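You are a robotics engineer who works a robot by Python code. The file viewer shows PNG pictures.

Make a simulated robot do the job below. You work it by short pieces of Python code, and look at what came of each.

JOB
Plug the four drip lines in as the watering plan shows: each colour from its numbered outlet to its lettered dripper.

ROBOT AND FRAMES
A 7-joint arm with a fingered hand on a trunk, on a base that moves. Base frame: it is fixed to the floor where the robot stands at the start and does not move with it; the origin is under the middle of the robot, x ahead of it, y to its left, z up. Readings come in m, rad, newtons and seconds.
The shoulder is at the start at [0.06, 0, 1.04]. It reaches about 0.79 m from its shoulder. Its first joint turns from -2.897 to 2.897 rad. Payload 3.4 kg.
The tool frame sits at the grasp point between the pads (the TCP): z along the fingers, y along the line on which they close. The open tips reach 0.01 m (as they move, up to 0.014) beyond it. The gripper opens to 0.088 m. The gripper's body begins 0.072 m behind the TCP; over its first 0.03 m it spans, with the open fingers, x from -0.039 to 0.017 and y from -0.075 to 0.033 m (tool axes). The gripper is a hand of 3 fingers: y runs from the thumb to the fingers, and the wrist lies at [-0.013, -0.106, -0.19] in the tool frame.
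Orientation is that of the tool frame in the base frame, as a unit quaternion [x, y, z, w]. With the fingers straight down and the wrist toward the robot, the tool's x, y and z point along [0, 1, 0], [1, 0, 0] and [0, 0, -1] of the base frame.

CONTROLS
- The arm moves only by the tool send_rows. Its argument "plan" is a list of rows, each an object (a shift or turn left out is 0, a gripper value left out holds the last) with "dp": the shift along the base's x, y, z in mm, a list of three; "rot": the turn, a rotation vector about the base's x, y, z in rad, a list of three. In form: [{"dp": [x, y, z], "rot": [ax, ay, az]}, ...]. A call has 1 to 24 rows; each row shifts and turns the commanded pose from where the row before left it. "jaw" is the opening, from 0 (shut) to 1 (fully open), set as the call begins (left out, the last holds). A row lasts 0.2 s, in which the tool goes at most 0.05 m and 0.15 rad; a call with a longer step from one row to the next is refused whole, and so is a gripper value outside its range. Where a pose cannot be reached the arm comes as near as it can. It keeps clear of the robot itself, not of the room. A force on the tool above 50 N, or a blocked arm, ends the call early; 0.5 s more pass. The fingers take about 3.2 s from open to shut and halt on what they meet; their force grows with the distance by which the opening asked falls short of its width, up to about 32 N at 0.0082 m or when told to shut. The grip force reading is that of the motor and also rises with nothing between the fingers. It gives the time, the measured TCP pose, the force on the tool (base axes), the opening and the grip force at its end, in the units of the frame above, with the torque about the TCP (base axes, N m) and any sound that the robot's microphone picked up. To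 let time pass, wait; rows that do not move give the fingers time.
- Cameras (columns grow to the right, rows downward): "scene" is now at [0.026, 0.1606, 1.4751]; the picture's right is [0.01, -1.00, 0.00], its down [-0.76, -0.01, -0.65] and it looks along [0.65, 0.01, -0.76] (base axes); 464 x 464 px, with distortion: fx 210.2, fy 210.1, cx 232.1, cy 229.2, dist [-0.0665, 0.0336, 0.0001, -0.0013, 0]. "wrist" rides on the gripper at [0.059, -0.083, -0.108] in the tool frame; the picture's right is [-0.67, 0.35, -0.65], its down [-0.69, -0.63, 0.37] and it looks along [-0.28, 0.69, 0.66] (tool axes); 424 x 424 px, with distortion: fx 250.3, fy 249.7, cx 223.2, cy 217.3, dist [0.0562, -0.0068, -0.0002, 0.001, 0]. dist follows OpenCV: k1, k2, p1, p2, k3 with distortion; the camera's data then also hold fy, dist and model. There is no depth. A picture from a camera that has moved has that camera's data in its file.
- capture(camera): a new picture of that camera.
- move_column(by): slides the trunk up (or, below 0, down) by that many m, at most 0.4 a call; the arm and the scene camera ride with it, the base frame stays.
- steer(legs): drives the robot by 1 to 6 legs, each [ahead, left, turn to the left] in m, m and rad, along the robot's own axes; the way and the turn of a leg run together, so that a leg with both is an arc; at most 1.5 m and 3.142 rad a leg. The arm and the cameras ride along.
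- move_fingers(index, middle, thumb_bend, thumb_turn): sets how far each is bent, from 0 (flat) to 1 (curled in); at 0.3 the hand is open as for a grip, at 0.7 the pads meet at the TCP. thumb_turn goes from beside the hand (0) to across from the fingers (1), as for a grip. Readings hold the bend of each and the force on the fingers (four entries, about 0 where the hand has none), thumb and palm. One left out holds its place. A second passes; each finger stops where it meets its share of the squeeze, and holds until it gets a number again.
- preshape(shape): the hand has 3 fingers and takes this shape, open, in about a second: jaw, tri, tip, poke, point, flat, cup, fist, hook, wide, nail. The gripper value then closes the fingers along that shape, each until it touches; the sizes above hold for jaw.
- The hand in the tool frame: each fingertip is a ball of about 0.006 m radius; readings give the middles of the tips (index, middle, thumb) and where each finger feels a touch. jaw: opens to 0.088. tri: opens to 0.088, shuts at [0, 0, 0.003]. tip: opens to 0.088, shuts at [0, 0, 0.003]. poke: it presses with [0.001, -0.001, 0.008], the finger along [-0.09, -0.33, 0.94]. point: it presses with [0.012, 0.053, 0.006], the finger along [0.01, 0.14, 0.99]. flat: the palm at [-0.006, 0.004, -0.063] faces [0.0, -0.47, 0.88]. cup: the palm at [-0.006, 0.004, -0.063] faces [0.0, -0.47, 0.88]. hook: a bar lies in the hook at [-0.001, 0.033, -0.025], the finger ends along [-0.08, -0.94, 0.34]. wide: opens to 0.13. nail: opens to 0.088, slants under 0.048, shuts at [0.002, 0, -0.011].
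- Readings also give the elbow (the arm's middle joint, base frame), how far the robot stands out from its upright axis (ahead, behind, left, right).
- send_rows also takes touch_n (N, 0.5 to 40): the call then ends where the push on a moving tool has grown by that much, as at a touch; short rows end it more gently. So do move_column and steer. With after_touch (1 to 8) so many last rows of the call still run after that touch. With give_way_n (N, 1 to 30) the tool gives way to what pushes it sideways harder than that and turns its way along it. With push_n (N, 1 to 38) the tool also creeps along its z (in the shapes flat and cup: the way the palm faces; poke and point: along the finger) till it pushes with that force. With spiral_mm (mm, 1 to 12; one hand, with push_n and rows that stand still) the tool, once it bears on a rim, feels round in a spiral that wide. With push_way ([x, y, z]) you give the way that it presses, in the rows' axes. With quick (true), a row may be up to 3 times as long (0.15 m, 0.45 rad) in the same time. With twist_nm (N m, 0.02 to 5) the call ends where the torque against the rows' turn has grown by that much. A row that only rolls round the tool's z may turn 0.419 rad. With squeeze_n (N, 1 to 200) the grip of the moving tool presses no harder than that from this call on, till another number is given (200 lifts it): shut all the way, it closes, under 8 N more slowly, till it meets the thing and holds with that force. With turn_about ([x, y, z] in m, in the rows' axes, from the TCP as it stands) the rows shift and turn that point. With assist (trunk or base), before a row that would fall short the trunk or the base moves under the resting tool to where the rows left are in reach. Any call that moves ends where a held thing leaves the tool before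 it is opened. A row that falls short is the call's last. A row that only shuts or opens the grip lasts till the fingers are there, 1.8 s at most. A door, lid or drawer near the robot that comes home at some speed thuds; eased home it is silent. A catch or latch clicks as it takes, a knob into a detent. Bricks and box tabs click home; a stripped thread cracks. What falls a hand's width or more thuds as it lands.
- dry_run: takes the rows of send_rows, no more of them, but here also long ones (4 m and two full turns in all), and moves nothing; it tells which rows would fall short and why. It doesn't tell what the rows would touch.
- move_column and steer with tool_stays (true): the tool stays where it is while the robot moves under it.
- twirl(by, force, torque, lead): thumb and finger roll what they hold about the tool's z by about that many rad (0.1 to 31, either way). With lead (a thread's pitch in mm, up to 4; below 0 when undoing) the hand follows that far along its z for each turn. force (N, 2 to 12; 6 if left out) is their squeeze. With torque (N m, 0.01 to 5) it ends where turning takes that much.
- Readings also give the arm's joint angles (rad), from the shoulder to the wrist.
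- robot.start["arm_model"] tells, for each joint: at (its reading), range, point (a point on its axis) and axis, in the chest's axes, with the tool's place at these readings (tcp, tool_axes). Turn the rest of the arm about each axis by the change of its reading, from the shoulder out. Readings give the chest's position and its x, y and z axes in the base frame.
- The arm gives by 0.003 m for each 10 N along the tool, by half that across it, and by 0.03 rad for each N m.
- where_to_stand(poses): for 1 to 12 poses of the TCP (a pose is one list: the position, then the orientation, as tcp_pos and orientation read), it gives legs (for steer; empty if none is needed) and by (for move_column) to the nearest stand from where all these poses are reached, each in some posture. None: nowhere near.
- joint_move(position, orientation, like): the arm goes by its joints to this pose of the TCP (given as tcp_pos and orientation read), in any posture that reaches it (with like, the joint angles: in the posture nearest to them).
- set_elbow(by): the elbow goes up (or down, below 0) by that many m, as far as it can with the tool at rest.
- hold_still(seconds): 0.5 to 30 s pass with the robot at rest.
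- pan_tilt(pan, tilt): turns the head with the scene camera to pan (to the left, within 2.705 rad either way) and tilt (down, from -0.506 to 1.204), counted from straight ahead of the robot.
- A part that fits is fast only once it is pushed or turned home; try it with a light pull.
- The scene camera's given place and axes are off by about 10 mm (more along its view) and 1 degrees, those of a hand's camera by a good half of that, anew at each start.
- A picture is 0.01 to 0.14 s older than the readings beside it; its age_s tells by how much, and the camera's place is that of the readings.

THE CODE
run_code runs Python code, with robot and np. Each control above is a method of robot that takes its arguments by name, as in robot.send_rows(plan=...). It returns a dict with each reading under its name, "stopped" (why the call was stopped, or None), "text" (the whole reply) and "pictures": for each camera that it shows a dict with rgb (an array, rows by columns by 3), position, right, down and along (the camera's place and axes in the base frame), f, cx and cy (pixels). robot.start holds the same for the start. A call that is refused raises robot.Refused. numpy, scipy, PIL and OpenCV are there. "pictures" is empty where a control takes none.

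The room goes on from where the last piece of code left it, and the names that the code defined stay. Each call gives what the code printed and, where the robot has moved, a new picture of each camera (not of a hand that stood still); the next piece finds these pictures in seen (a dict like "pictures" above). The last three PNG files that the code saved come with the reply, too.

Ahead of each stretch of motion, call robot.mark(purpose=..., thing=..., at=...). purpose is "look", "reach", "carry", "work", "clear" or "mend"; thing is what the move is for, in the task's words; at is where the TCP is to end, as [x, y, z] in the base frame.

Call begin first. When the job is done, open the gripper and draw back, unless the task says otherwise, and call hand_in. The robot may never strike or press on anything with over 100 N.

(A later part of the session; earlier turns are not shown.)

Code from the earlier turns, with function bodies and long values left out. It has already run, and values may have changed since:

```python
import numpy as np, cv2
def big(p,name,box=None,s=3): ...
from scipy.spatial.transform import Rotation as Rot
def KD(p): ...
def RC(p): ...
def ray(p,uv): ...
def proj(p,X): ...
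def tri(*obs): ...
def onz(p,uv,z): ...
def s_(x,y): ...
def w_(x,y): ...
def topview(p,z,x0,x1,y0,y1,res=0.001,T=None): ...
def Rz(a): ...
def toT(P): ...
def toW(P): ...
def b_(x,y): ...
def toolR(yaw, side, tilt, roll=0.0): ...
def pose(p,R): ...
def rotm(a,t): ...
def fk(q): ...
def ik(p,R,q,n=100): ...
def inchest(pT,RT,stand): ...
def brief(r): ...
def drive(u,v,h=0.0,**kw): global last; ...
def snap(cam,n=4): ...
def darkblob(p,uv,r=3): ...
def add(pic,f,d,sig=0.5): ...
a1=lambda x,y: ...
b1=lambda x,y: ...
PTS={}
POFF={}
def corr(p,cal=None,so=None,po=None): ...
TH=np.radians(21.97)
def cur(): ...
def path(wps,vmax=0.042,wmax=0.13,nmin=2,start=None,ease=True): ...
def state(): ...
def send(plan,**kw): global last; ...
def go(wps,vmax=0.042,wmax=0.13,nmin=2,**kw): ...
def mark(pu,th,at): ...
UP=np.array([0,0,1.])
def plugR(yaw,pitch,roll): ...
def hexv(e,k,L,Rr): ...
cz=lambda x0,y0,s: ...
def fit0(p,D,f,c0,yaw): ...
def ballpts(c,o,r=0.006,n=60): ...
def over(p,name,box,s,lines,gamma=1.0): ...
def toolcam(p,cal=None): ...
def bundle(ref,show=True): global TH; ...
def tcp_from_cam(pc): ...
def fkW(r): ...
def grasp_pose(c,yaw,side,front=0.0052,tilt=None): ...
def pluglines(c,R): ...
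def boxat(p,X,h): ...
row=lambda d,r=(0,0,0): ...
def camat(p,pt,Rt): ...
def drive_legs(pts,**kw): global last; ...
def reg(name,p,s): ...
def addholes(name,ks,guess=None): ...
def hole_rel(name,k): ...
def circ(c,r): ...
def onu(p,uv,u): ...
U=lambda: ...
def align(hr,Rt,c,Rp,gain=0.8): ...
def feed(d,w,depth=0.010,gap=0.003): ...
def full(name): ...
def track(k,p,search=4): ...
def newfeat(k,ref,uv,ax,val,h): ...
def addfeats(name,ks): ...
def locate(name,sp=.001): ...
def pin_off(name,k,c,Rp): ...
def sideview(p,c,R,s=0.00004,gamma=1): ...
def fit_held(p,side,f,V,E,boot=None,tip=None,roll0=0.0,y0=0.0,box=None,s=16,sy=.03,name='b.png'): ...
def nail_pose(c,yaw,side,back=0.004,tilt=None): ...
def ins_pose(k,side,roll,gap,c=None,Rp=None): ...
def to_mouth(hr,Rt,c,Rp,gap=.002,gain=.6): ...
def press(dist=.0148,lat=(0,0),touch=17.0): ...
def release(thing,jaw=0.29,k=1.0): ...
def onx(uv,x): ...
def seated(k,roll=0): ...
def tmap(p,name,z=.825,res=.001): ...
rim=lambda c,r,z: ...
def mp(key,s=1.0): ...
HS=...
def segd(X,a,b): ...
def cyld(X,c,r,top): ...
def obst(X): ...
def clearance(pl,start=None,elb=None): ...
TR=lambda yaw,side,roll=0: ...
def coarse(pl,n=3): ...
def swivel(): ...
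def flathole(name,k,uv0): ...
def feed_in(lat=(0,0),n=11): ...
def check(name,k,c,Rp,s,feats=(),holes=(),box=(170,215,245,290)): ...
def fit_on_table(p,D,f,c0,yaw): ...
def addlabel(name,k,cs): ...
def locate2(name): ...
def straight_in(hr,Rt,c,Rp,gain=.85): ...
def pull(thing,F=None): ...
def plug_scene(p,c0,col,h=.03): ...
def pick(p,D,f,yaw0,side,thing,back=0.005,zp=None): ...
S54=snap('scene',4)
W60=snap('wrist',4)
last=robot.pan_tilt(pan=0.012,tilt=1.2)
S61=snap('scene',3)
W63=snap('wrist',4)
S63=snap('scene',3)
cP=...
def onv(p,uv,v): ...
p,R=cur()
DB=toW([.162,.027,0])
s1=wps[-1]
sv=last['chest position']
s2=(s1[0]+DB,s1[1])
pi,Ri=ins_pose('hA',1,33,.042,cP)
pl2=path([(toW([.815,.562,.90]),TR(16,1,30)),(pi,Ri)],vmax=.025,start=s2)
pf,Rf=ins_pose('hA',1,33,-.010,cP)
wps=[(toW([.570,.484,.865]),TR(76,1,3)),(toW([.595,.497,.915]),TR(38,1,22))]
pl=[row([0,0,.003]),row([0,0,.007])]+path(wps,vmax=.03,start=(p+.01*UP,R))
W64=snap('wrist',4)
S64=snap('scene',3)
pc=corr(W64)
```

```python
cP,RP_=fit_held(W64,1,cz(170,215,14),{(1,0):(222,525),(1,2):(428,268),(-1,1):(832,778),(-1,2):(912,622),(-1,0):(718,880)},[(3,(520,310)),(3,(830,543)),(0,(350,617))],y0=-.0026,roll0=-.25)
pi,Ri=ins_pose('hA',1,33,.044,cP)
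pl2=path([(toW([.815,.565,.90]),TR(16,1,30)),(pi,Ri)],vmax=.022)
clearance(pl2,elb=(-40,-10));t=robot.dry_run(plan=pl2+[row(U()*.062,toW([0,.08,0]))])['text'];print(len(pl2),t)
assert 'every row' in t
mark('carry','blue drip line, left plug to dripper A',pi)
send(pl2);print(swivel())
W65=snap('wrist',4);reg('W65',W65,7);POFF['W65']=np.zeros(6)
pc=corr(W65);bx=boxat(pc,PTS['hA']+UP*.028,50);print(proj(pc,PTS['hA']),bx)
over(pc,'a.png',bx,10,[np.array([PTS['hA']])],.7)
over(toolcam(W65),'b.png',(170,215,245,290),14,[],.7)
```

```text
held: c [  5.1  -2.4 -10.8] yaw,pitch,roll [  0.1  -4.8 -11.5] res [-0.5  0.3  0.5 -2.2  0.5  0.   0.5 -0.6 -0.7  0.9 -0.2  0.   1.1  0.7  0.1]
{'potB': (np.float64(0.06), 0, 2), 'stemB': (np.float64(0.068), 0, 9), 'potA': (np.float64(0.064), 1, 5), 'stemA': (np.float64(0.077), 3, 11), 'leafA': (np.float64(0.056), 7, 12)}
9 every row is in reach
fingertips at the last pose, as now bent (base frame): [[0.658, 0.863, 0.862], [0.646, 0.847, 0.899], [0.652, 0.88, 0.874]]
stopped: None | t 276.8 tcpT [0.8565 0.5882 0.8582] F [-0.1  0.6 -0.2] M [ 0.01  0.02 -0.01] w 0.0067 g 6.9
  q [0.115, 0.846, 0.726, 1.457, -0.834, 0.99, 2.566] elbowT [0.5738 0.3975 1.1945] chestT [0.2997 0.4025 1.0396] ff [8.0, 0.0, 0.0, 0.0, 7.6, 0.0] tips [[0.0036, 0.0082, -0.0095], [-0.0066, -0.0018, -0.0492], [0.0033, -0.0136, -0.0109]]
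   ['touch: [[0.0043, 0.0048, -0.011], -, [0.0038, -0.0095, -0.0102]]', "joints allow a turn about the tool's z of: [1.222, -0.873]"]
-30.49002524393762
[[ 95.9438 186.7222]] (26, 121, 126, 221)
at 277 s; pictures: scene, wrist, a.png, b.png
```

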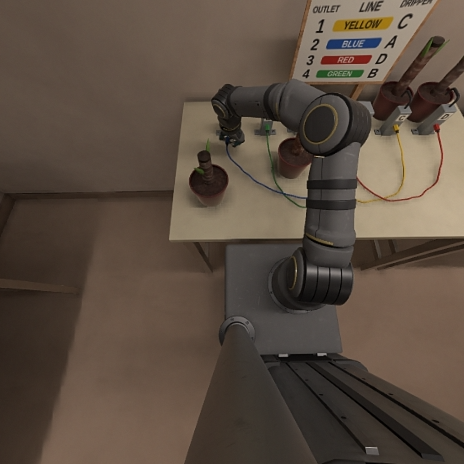

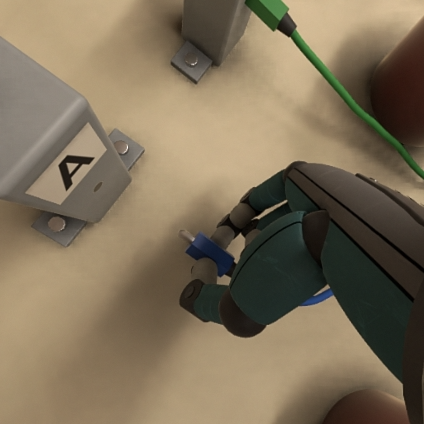

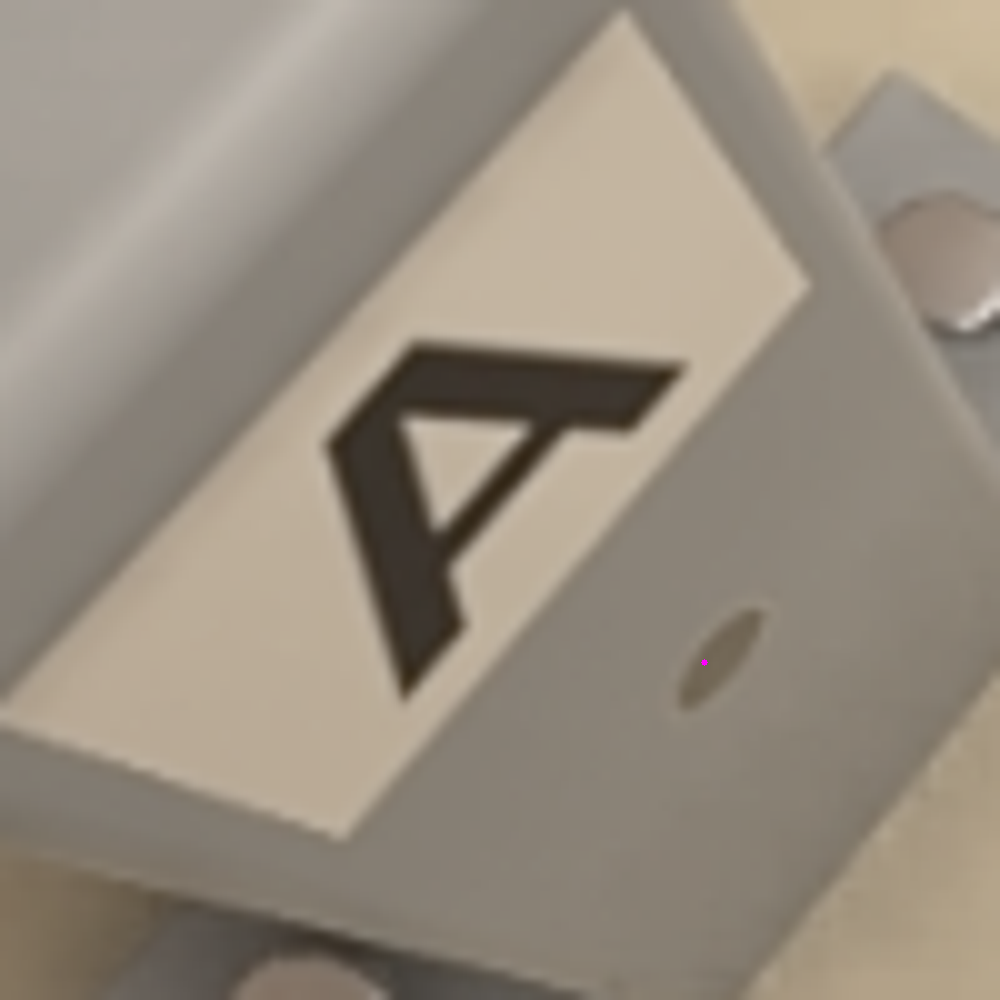

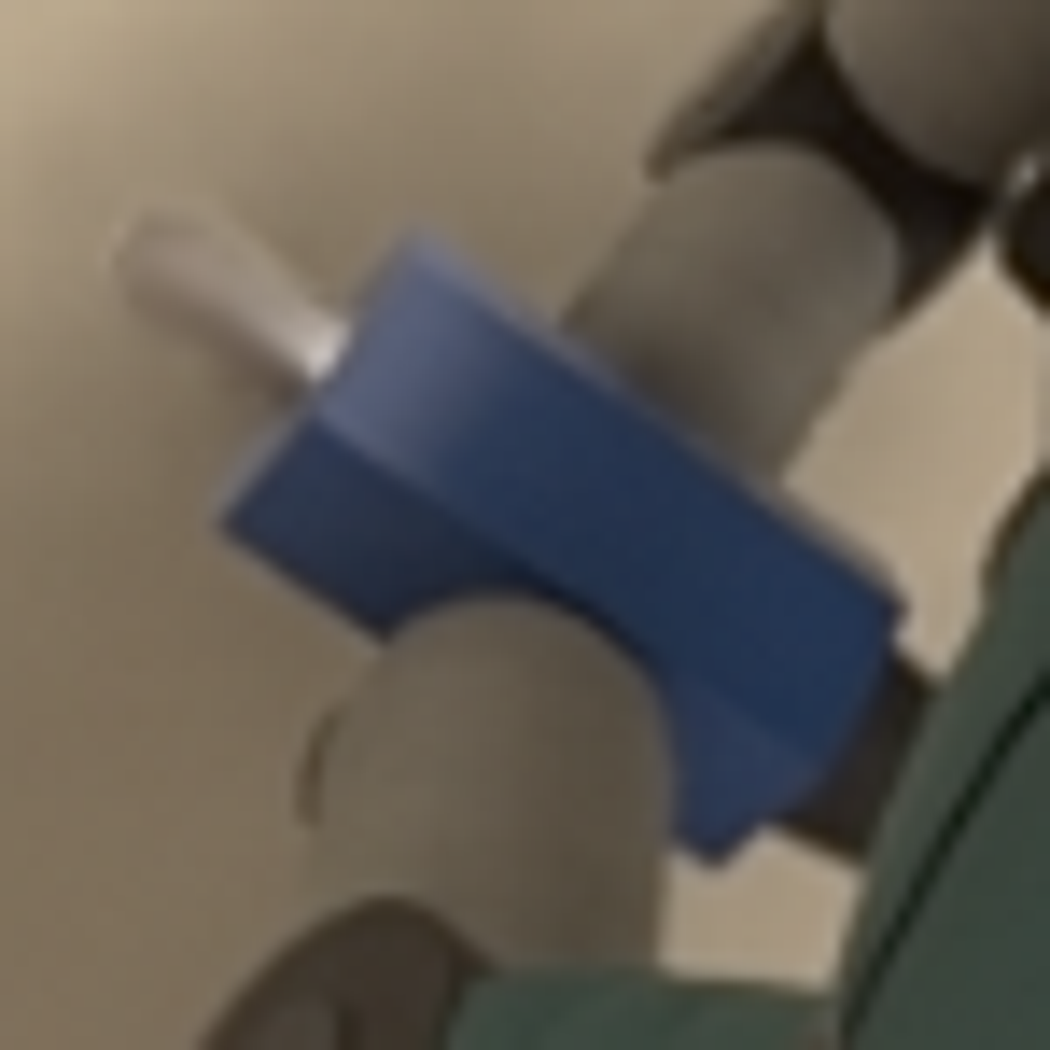

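```python
f10=cz(26,121,10)
flathole('W65','hA',np.array(f10(721,659)))
addlabel('W65','hA',{(1,1):f10(-14,717),(1,0):f10(344,842),(-1,0):f10(812,288),(-1,1):f10(625,6)});locate2('W65')
cP,RP_=fit_held(W65,1,cz(170,215,14),{(1,0):(217,525),(1,1):(317,412),(1,2):(422,262),(-1,1):(828,768),(-1,2):(908,610),(-1,0):(714,870)},[(3,(520,300)),(3,(830,527)),(0,(340,612))],y0=-.0025,roll0=-.25,box=(170,215,245,290),s=14)
hr,Rt=pin_off('W65','hA',cP,RP_)
pp,R=cur();print('by reading',(toT(PTS['hA']-pp-R@(cP+RP_[:,0]*.022))*1000).round(1))
d,w=align(hr,Rt,cP,RP_,.85);print(toT(d),toT(w))
Rn=Rot.from_rotvec(w).as_matrix()@R;print('camera at the end',toT(pp+d+U()*.012+Rn@np.array([.059,-.083,-.108])-PTS['hA']))
```

```text
W65 hA [ 97.5 186.4] [-0.1 -0. ] [ 1.5 -0.3]
po [ 0.   0.6  0.1  0.3 -1.   0.1] res 0.55
held: c [  5.5  -2.2 -10.9] yaw,pitch,roll [  1.   -4.3 -14.5] res [-0.8  0.1  0.5 -0.3 -0.2 -1.6  0.3  0.6  0.7 -0.2 -0.4  0.7 -0.  -0.2  0.7  0.8  0.6]
hole - pin (mm) [45.1  3.7 -1.1] axis [ 0.9967 -0.0248  0.0771]
by reading [45.   2.3 -1.4]
[0.0442 0.0032 0.0006] [-0.      0.0656  0.0211]
camera at the end [0.0268 0.0114 0.1319]
at 277 s; pictures: b.png
```

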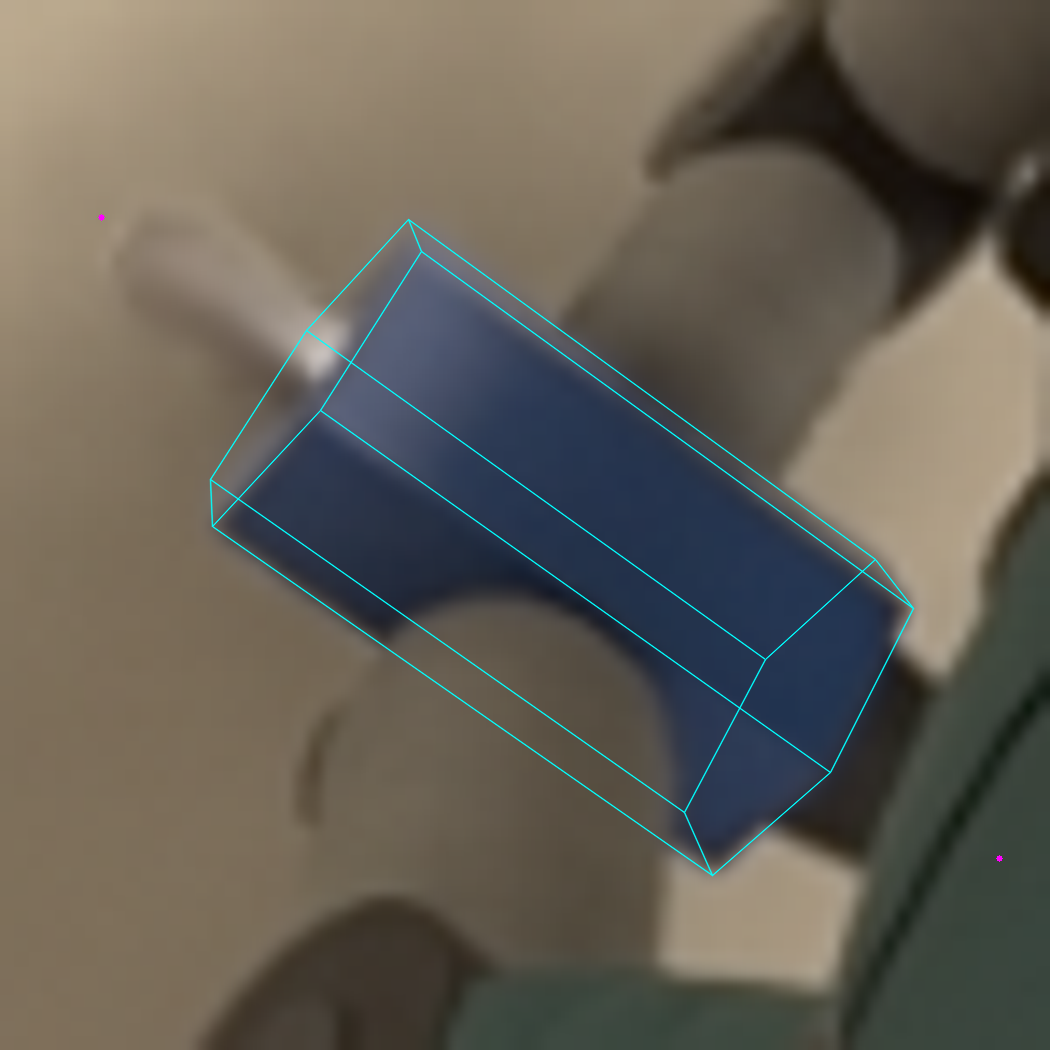

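```python
mark('work','blue drip line, left plug into dripper A',cur()[0]+U()*.055)
straight_in(hr+toW([0,-.0004,0]),Rt,cP,RP_)
check('W66','hA',cP,RP_,7);print(swivel())
```

```text
stopped: None | t 281.9 tcpT [0.9074 0.591  0.8584] F [-2.8  0.1  0.9] M [-0.02 -0.07  0.01] w 0.0065 g 16.1
  q [0.005, 1.072, 0.705, 1.004, -0.791, 1.199, 2.342] elbowT [0.6007 0.4215 1.1396] chestT [0.2993 0.4025 1.0396] ff [11.9, 0.1, 0.1, 0.0, 12.3, 0.1] tips [[0.003, 0.0079, -0.0103], [-0.0066, -0.0018, -0.0492], [0.0026, -0.0114, -0.0123]]
   ['touch: [[0.003, 0.005, -0.0107], -, [0.0019, -0.0077, -0.0107]]', "joints allow a turn about the tool's z of: [0.349, -1.047]"]
hole - pin (mm) [-5.9 -0.7  0.5] axis [ 1.     -0.0042  0.0061]
by reading [-6.9 -1.   0. ]
-35.91650151528642
at 282 s; pictures: scene, wrist, a.png
```

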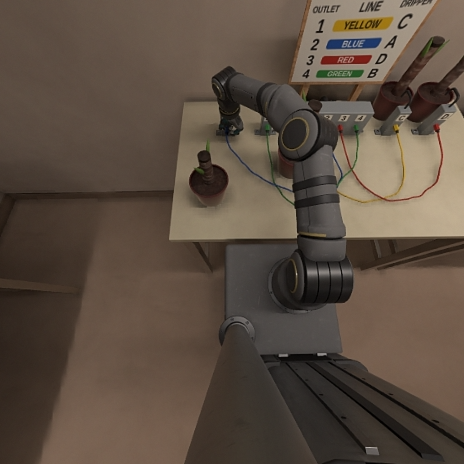

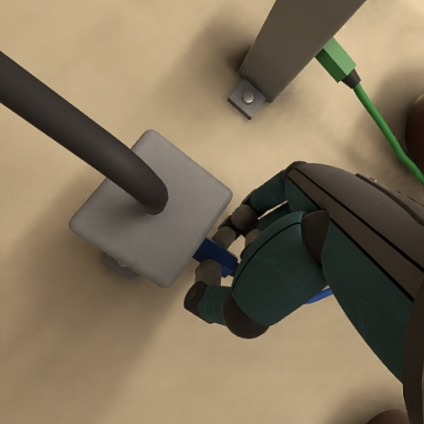

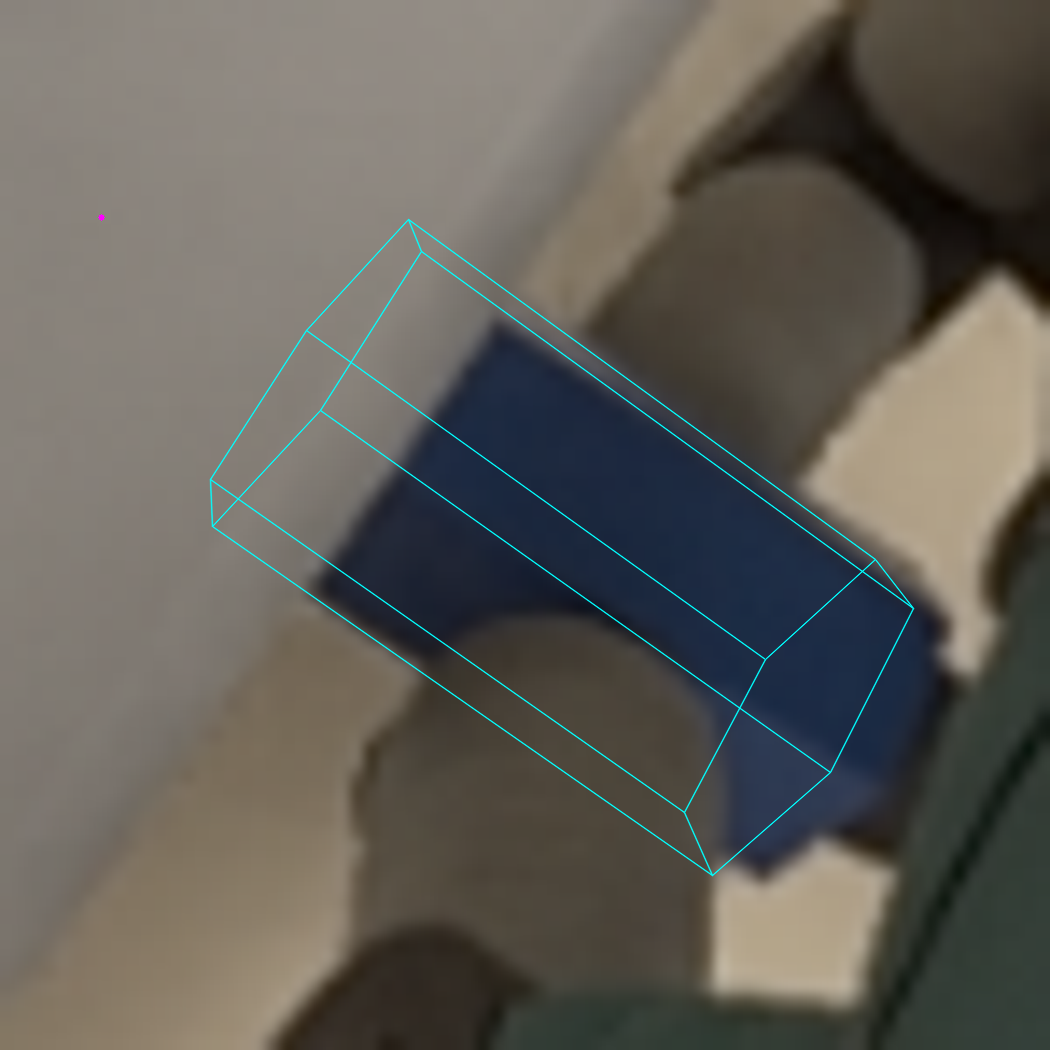

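```python
if press(.0125,(.0001,-.0006),15.0):
    F=toT(last['contact_force'])[0];pull('blue drip line, left plug in dripper A: light pull',3-(4-F)*.82)
check('W67','hA',cP,RP_,7)
```

```text
stopped: None | t 285.3 tcpT [0.9167 0.592  0.8588] F [-15.6  -0.2   0.6] M [ 0.01 -0.1  -0.12] w 0.0058 g 24.0
  q [-0.026, 1.121, 0.696, 0.901, -0.787, 1.236, 2.307] elbowT [0.6041 0.4336 1.1283] chestT [0.3    0.4014 1.0385] ff [20.8, 0.1, 0.0, 0.0, 21.7, 0.1] tips [[0.003, 0.0079, -0.0103], [-0.0066, -0.0018, -0.0492], [0.0, -0.0114, -0.0137]]
   ['touch: [[0.0024, 0.0047, -0.0114], -, [-0.0001, -0.008, -0.0123]]', "joints allow a turn about the tool's z of: [0.175, -1.222]", 'heard: snap']
stopped: None | t 286.8 tcpT [0.9118 0.5923 0.8584] F [2.  1.7 1.7] M [ 0.01 -0.05  0.06] w 0.0057 g 23.2
  q [-0.01, 1.087, 0.696, 0.965, -0.785, 1.21, 2.327] elbowT [0.6011 0.4243 1.1375] chestT [0.3015 0.402  1.0389] ff [21.0, 0.0, 0.0, 0.0, 23.3, 0.0] tips [[0.0029, 0.0068, -0.0099], [-0.0066, -0.0018, -0.0492], [0.0044, -0.0119, -0.0114]]
   ['mean force: [2.04, 3.1, 2.4]', 'touch: [[0.0031, 0.0041, -0.0106], -, [0.004, -0.0085, -0.0101]]', "joints allow a turn about the tool's z of: [0.349, -1.047]"]
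pull [3.0017 2.182  2.4   ]
hole - pin (mm) [-10.3  -1.2  -0.2] axis [ 1.     -0.0042  0.0087]
by reading [-11.2  -2.5   0.1]
at 287 s; pictures: scene, wrist, a.png
```

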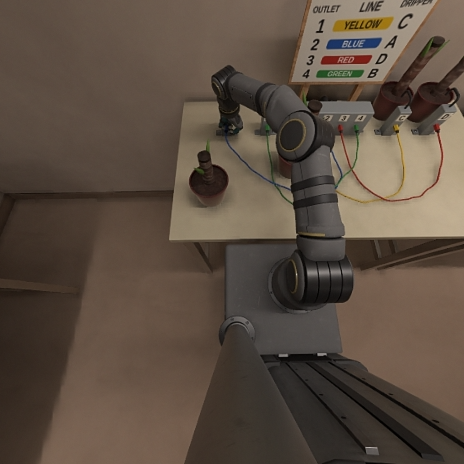

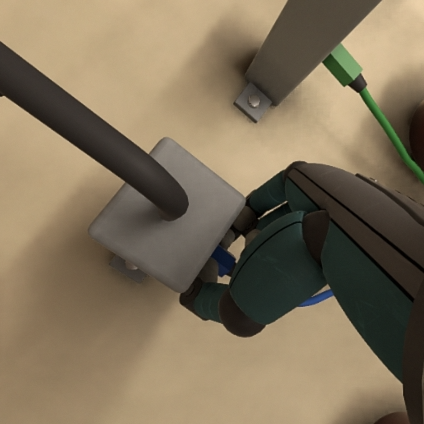

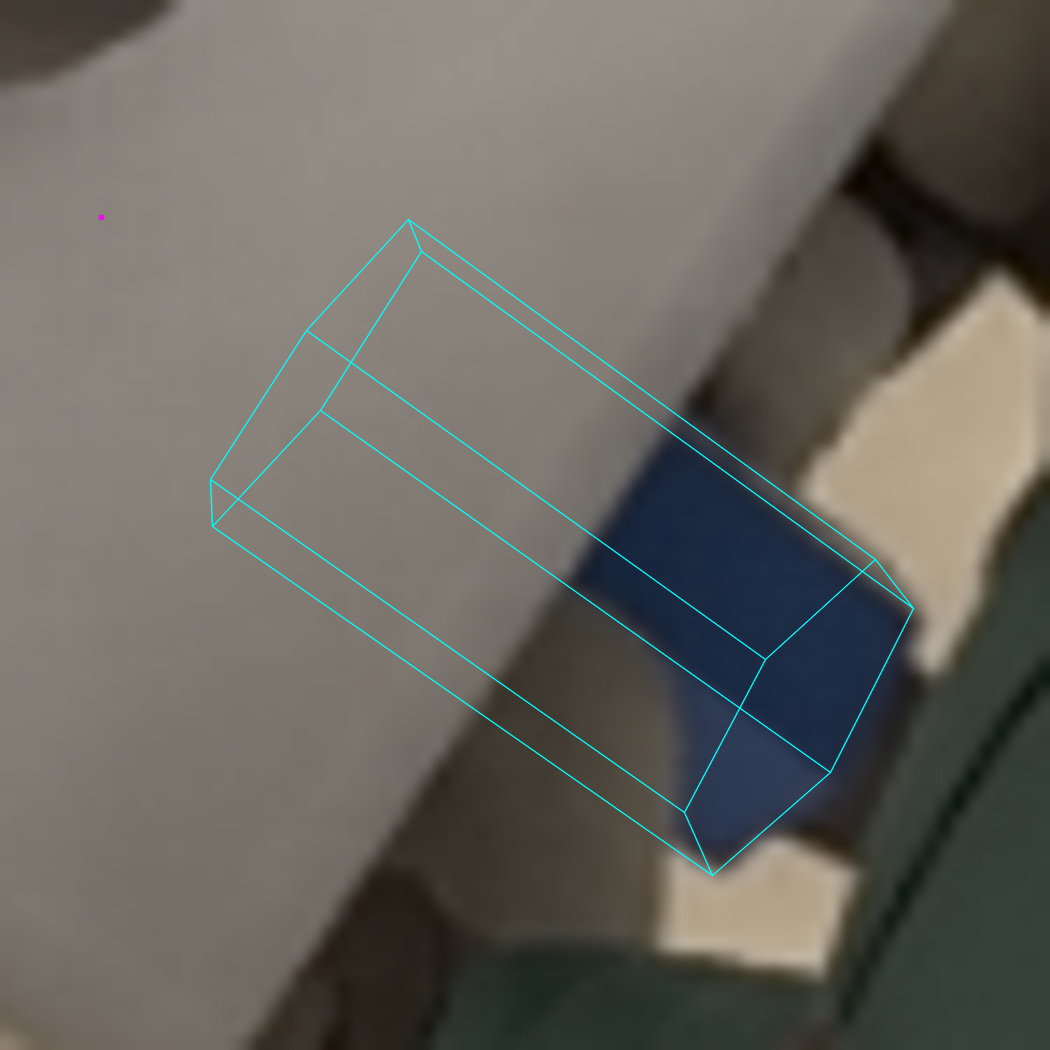

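```python
release('blue drip line, left plug')
assert not last['stopped']
S68=snap('scene',3)
pe=toW([.67,.495,1.01])
pl=path([(toW([.84,.545,.955]),TR(8,1,28)),(toW([.75,.505,.995]),TR(22,1,20)),(pe,TR(32,1,14))],vmax=.04)
clearance(pl,elb=(-40,-10));t=robot.dry_run(plan=pl)['text'];assert 'every row' in t,t
mark('clear','drip lines',pe)
send(pl,jaw=1.0)
S69=snap('scene',5);W69=snap('wrist',5)
big(S68,'a.png',(195,75,464,225),5)
big(S69,'b.png',(170,60,464,250),4)
big(W69,'c.png',(0,0,424,260),3)
```

```text
stopped: None | t 289.3 tcpT [0.8995 0.5716 0.8876] F [ 0.6  0.3 -0.8] M [0.01 0.02 0.03] w 0.0258 g 0.0
  q [0.072, 0.963, 0.716, 1.107, -0.745, 1.204, 2.323] elbowT [0.5897 0.4054 1.1678] chestT [0.3011 0.4019 1.0389] ff [0.0, 0.0, 0.1, 0.0, 0.0, 0.1] tips [[0.0025, 0.0187, -0.0102], [-0.0076, -0.0024, -0.039], [0.0007, -0.0202, -0.0109]]
   ["joints allow a turn about the tool's z of: [0.524, -1.222]"]
{'stemB': (np.float64(0.067), 5, 9), 'leafB': (np.float64(0.067), 4, 9)}
stopped: None | t 292.4 tcpT [0.6701 0.4966 1.0097] F [ 0.5 -0.1 -0.7] M [ 0.01 -0.03  0.02] w 0.0778 g 0.0
  q [0.485, -0.454, 0.777, 2.264, -0.031, 0.899, 1.426] elbowT [0.2924 0.4686 1.2846] chestT [0.3003 0.4019 1.0388] ff [0.1, 0.0, 0.0, 0.0, 0.1, 0.0] tips [[0.0014, 0.0491, 0.0014], [-0.0076, -0.0024, -0.039], [0.0004, -0.0509, 0.0011]]
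   ["joints allow a turn about the tool's z of: [1.745, -5.061]"]
at 293 s; pictures: scene, wrist, a.png, b.png, c.png
```

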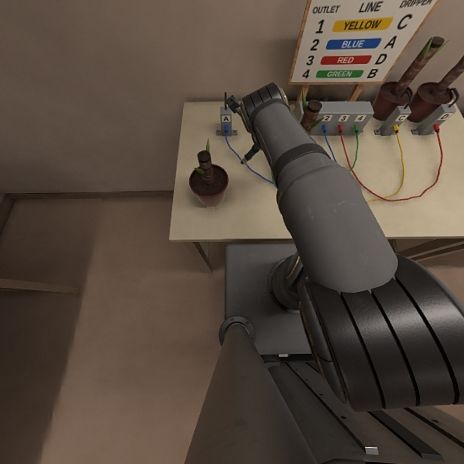

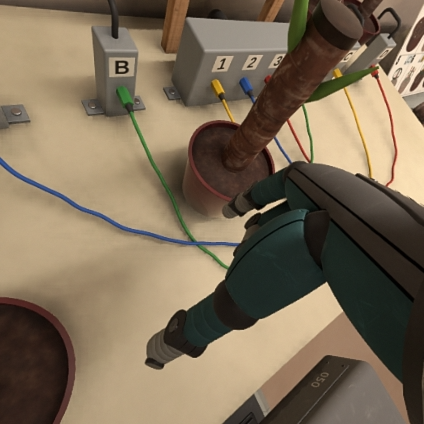

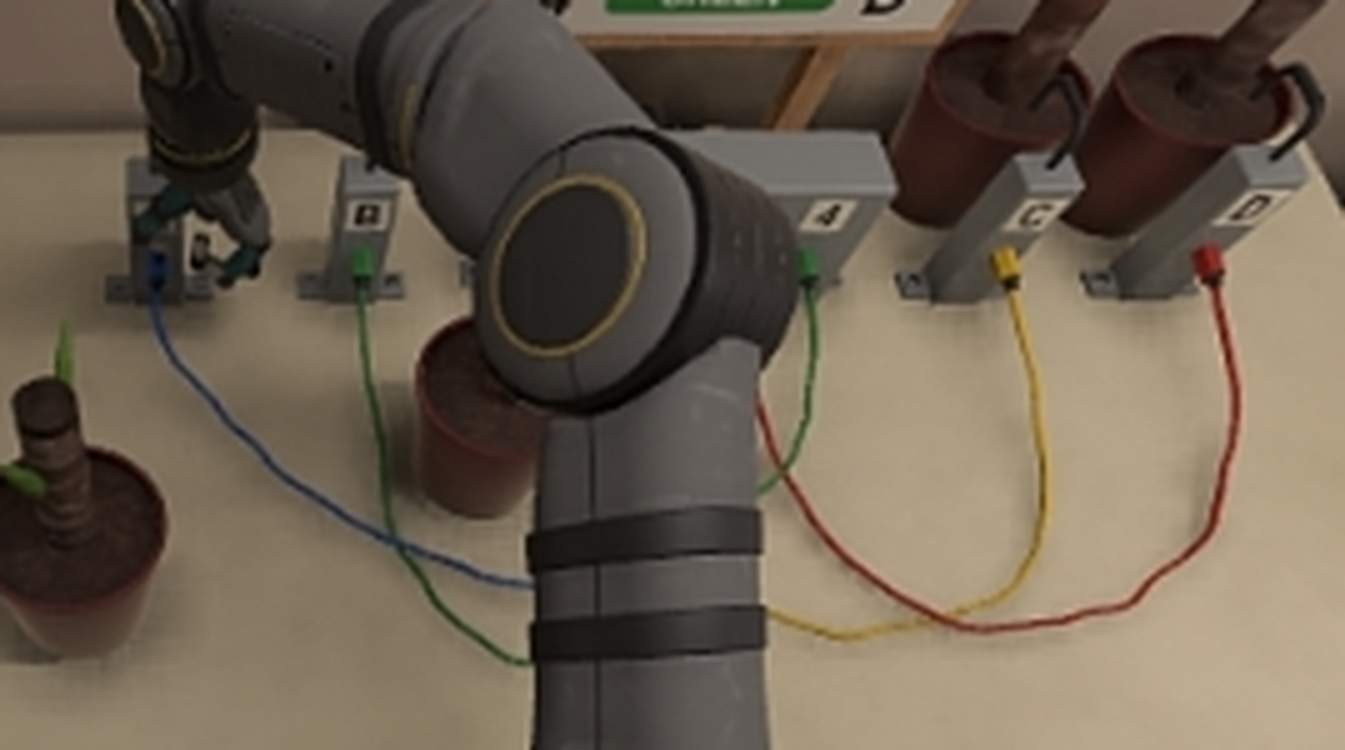

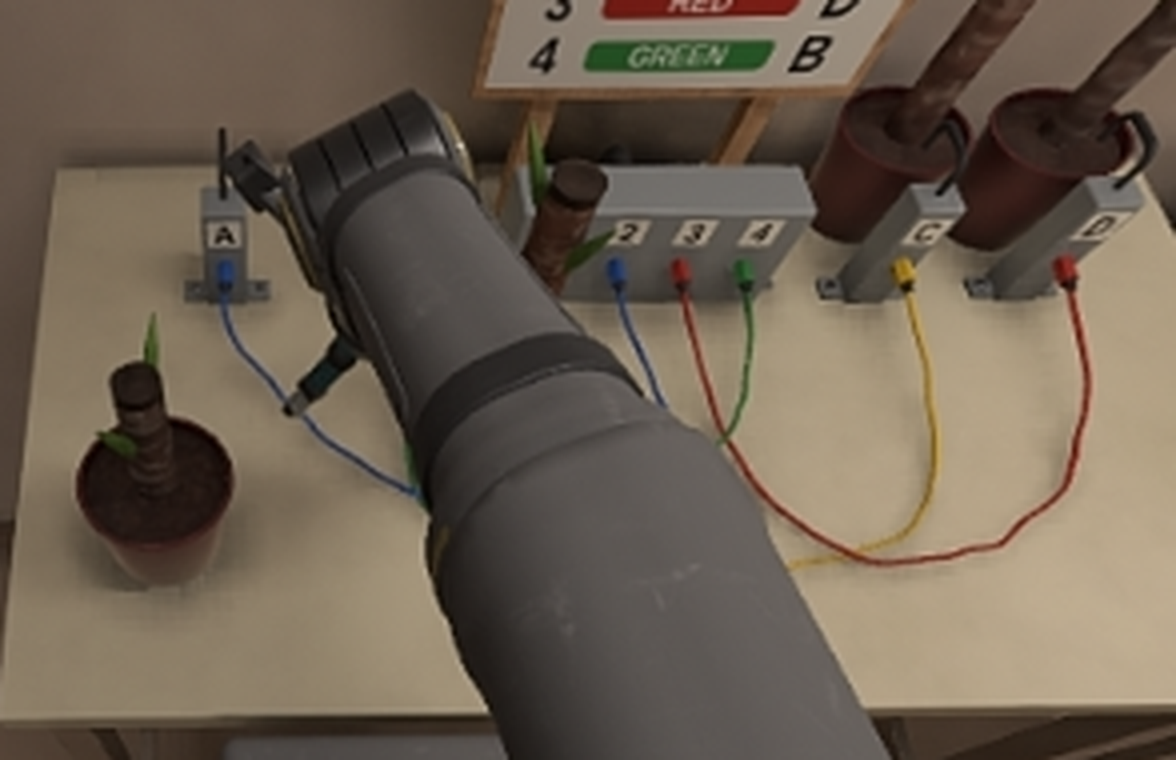

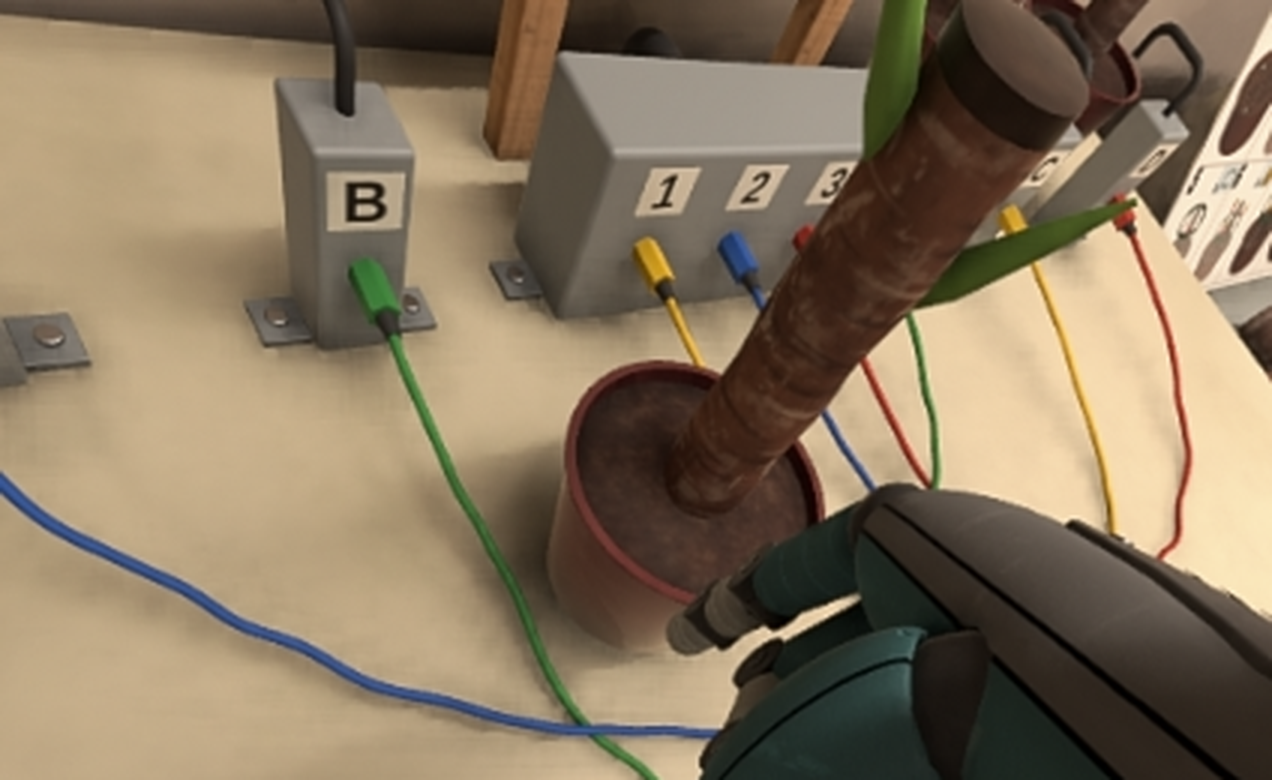

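```python
L=[]
for k in ('hA','hB','h1','h2','h3','h4','hC','hD'):
    L+=pluglines(PTS[k]-U()*.0125,plugR(TH,0,0))[:-1]
a=np.linspace(0,2*np.pi,40)
for c_ in ((.775,.356),(.67,.637)): L.append(toW(np.c_[c_[0]+.059*np.cos(a),c_[1]+.059*np.sin(a),a*0+.906]))
L+=[np.array([PTS[k]]) for k in ('Atop','Btop','Ctop','Dtop')]
over(corr(S69),'a.png',(180,30,464,215),5,L,.8)
over(corr(W69),'b.png',(70,0,410,225),4,L,.8)
big(S69,'c.png',(280,0,440,95),6)
```

```text
at 293 s; pictures: a.png, b.png, c.png
```

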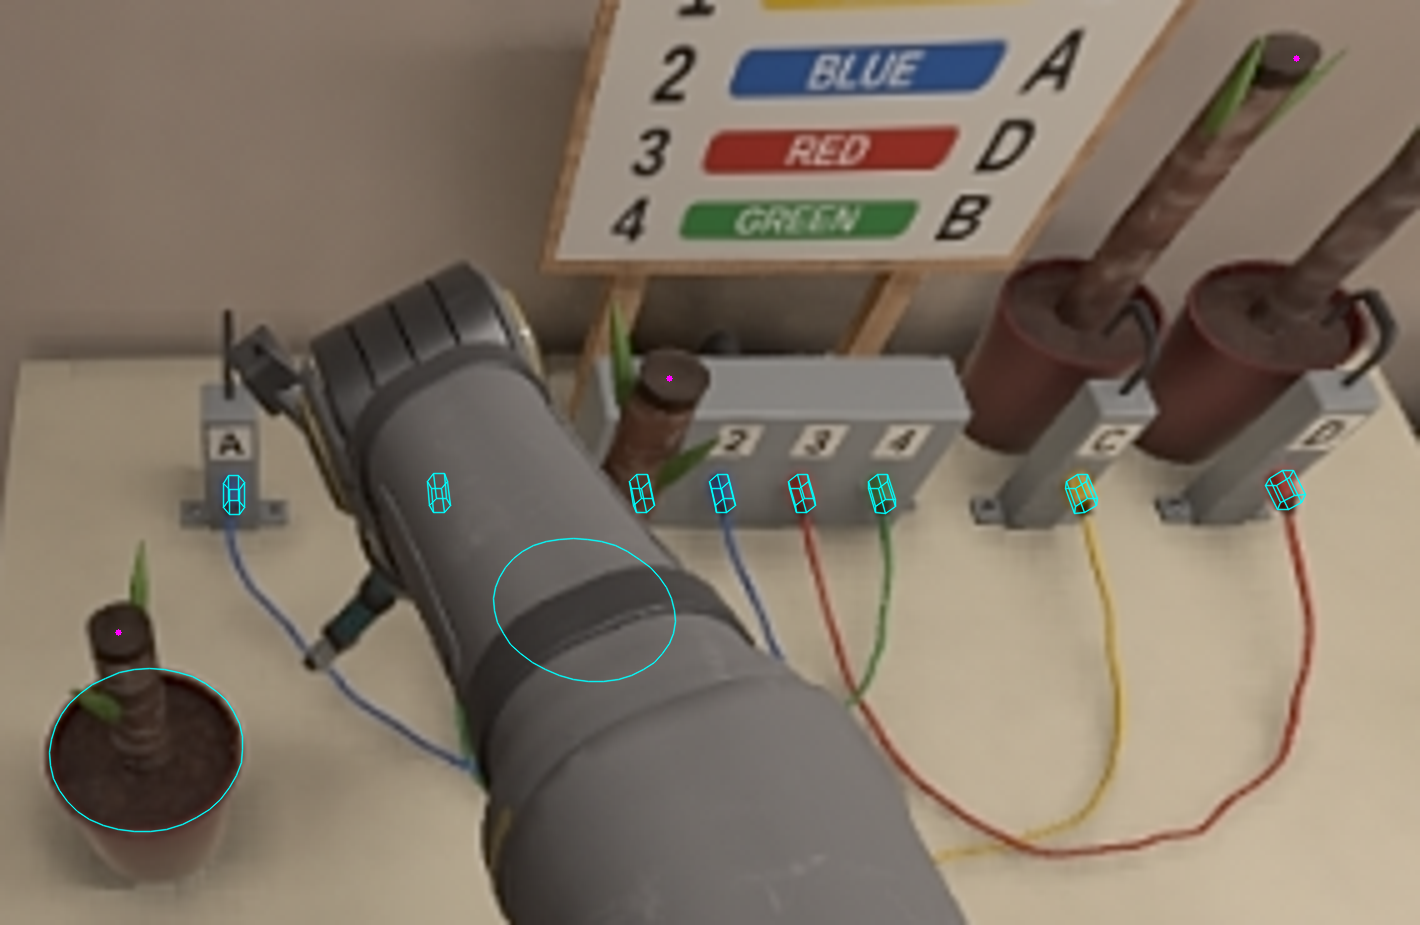

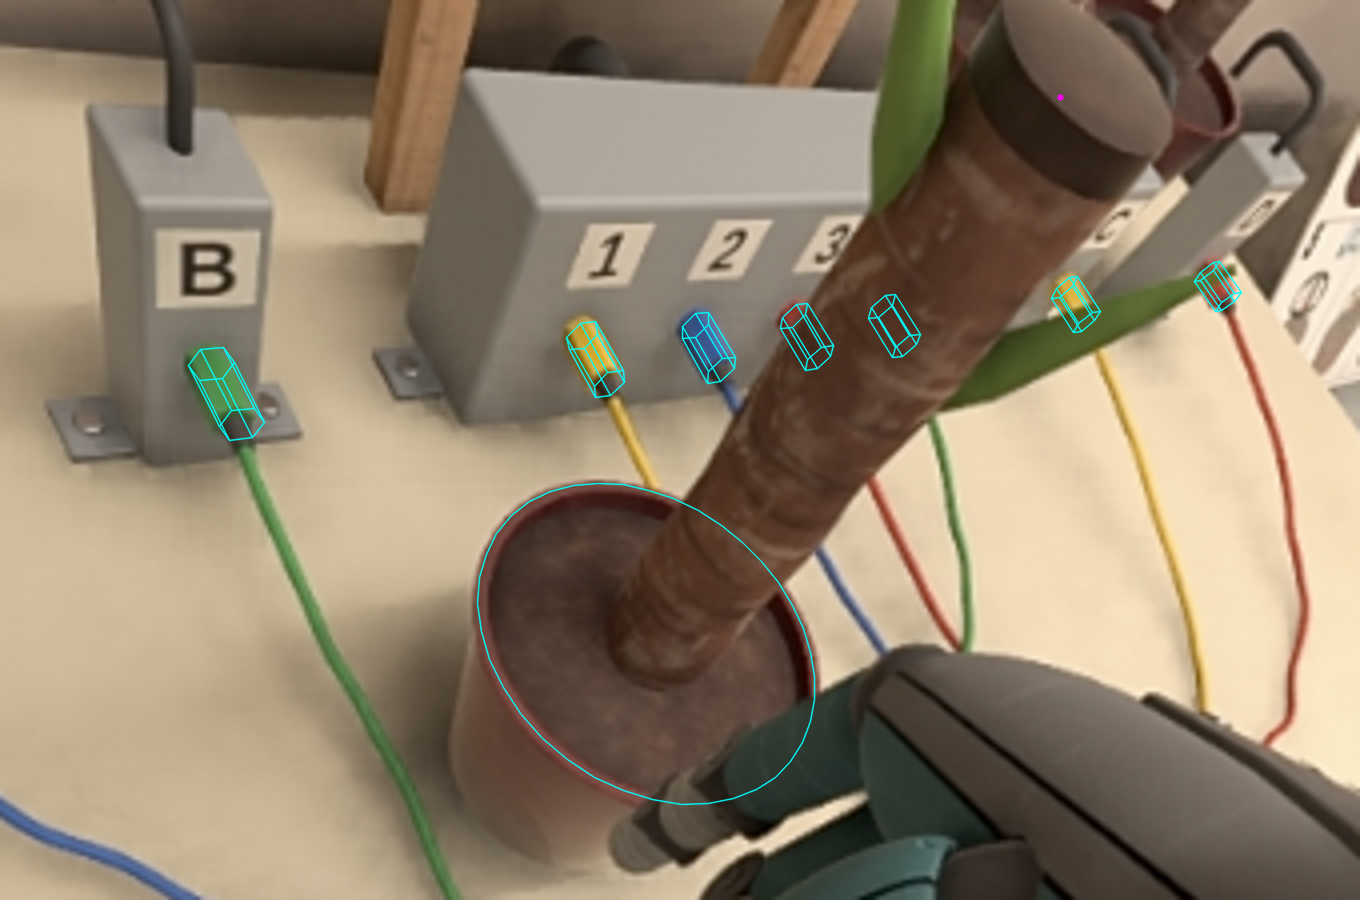

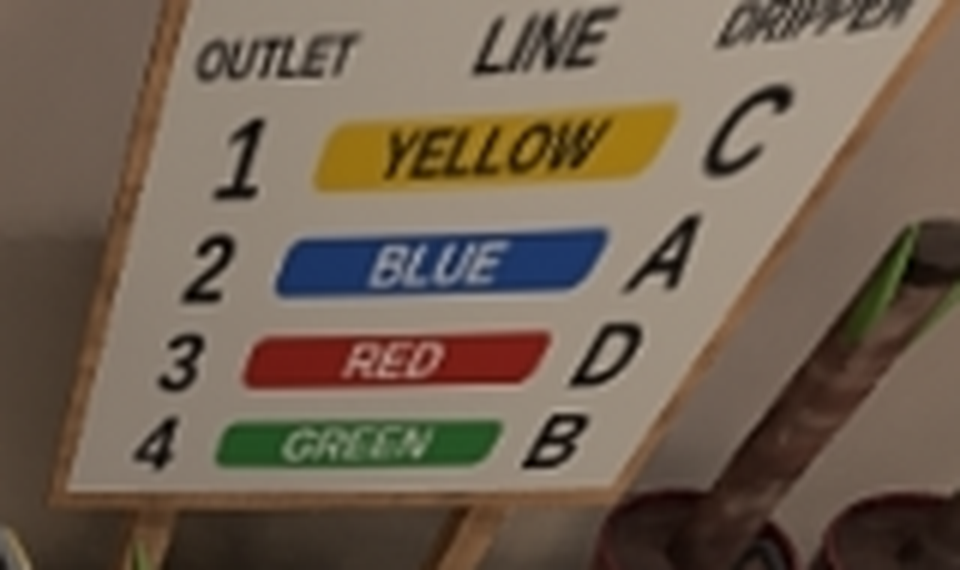

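Request:
hand_in()

```text
Handed in.
```

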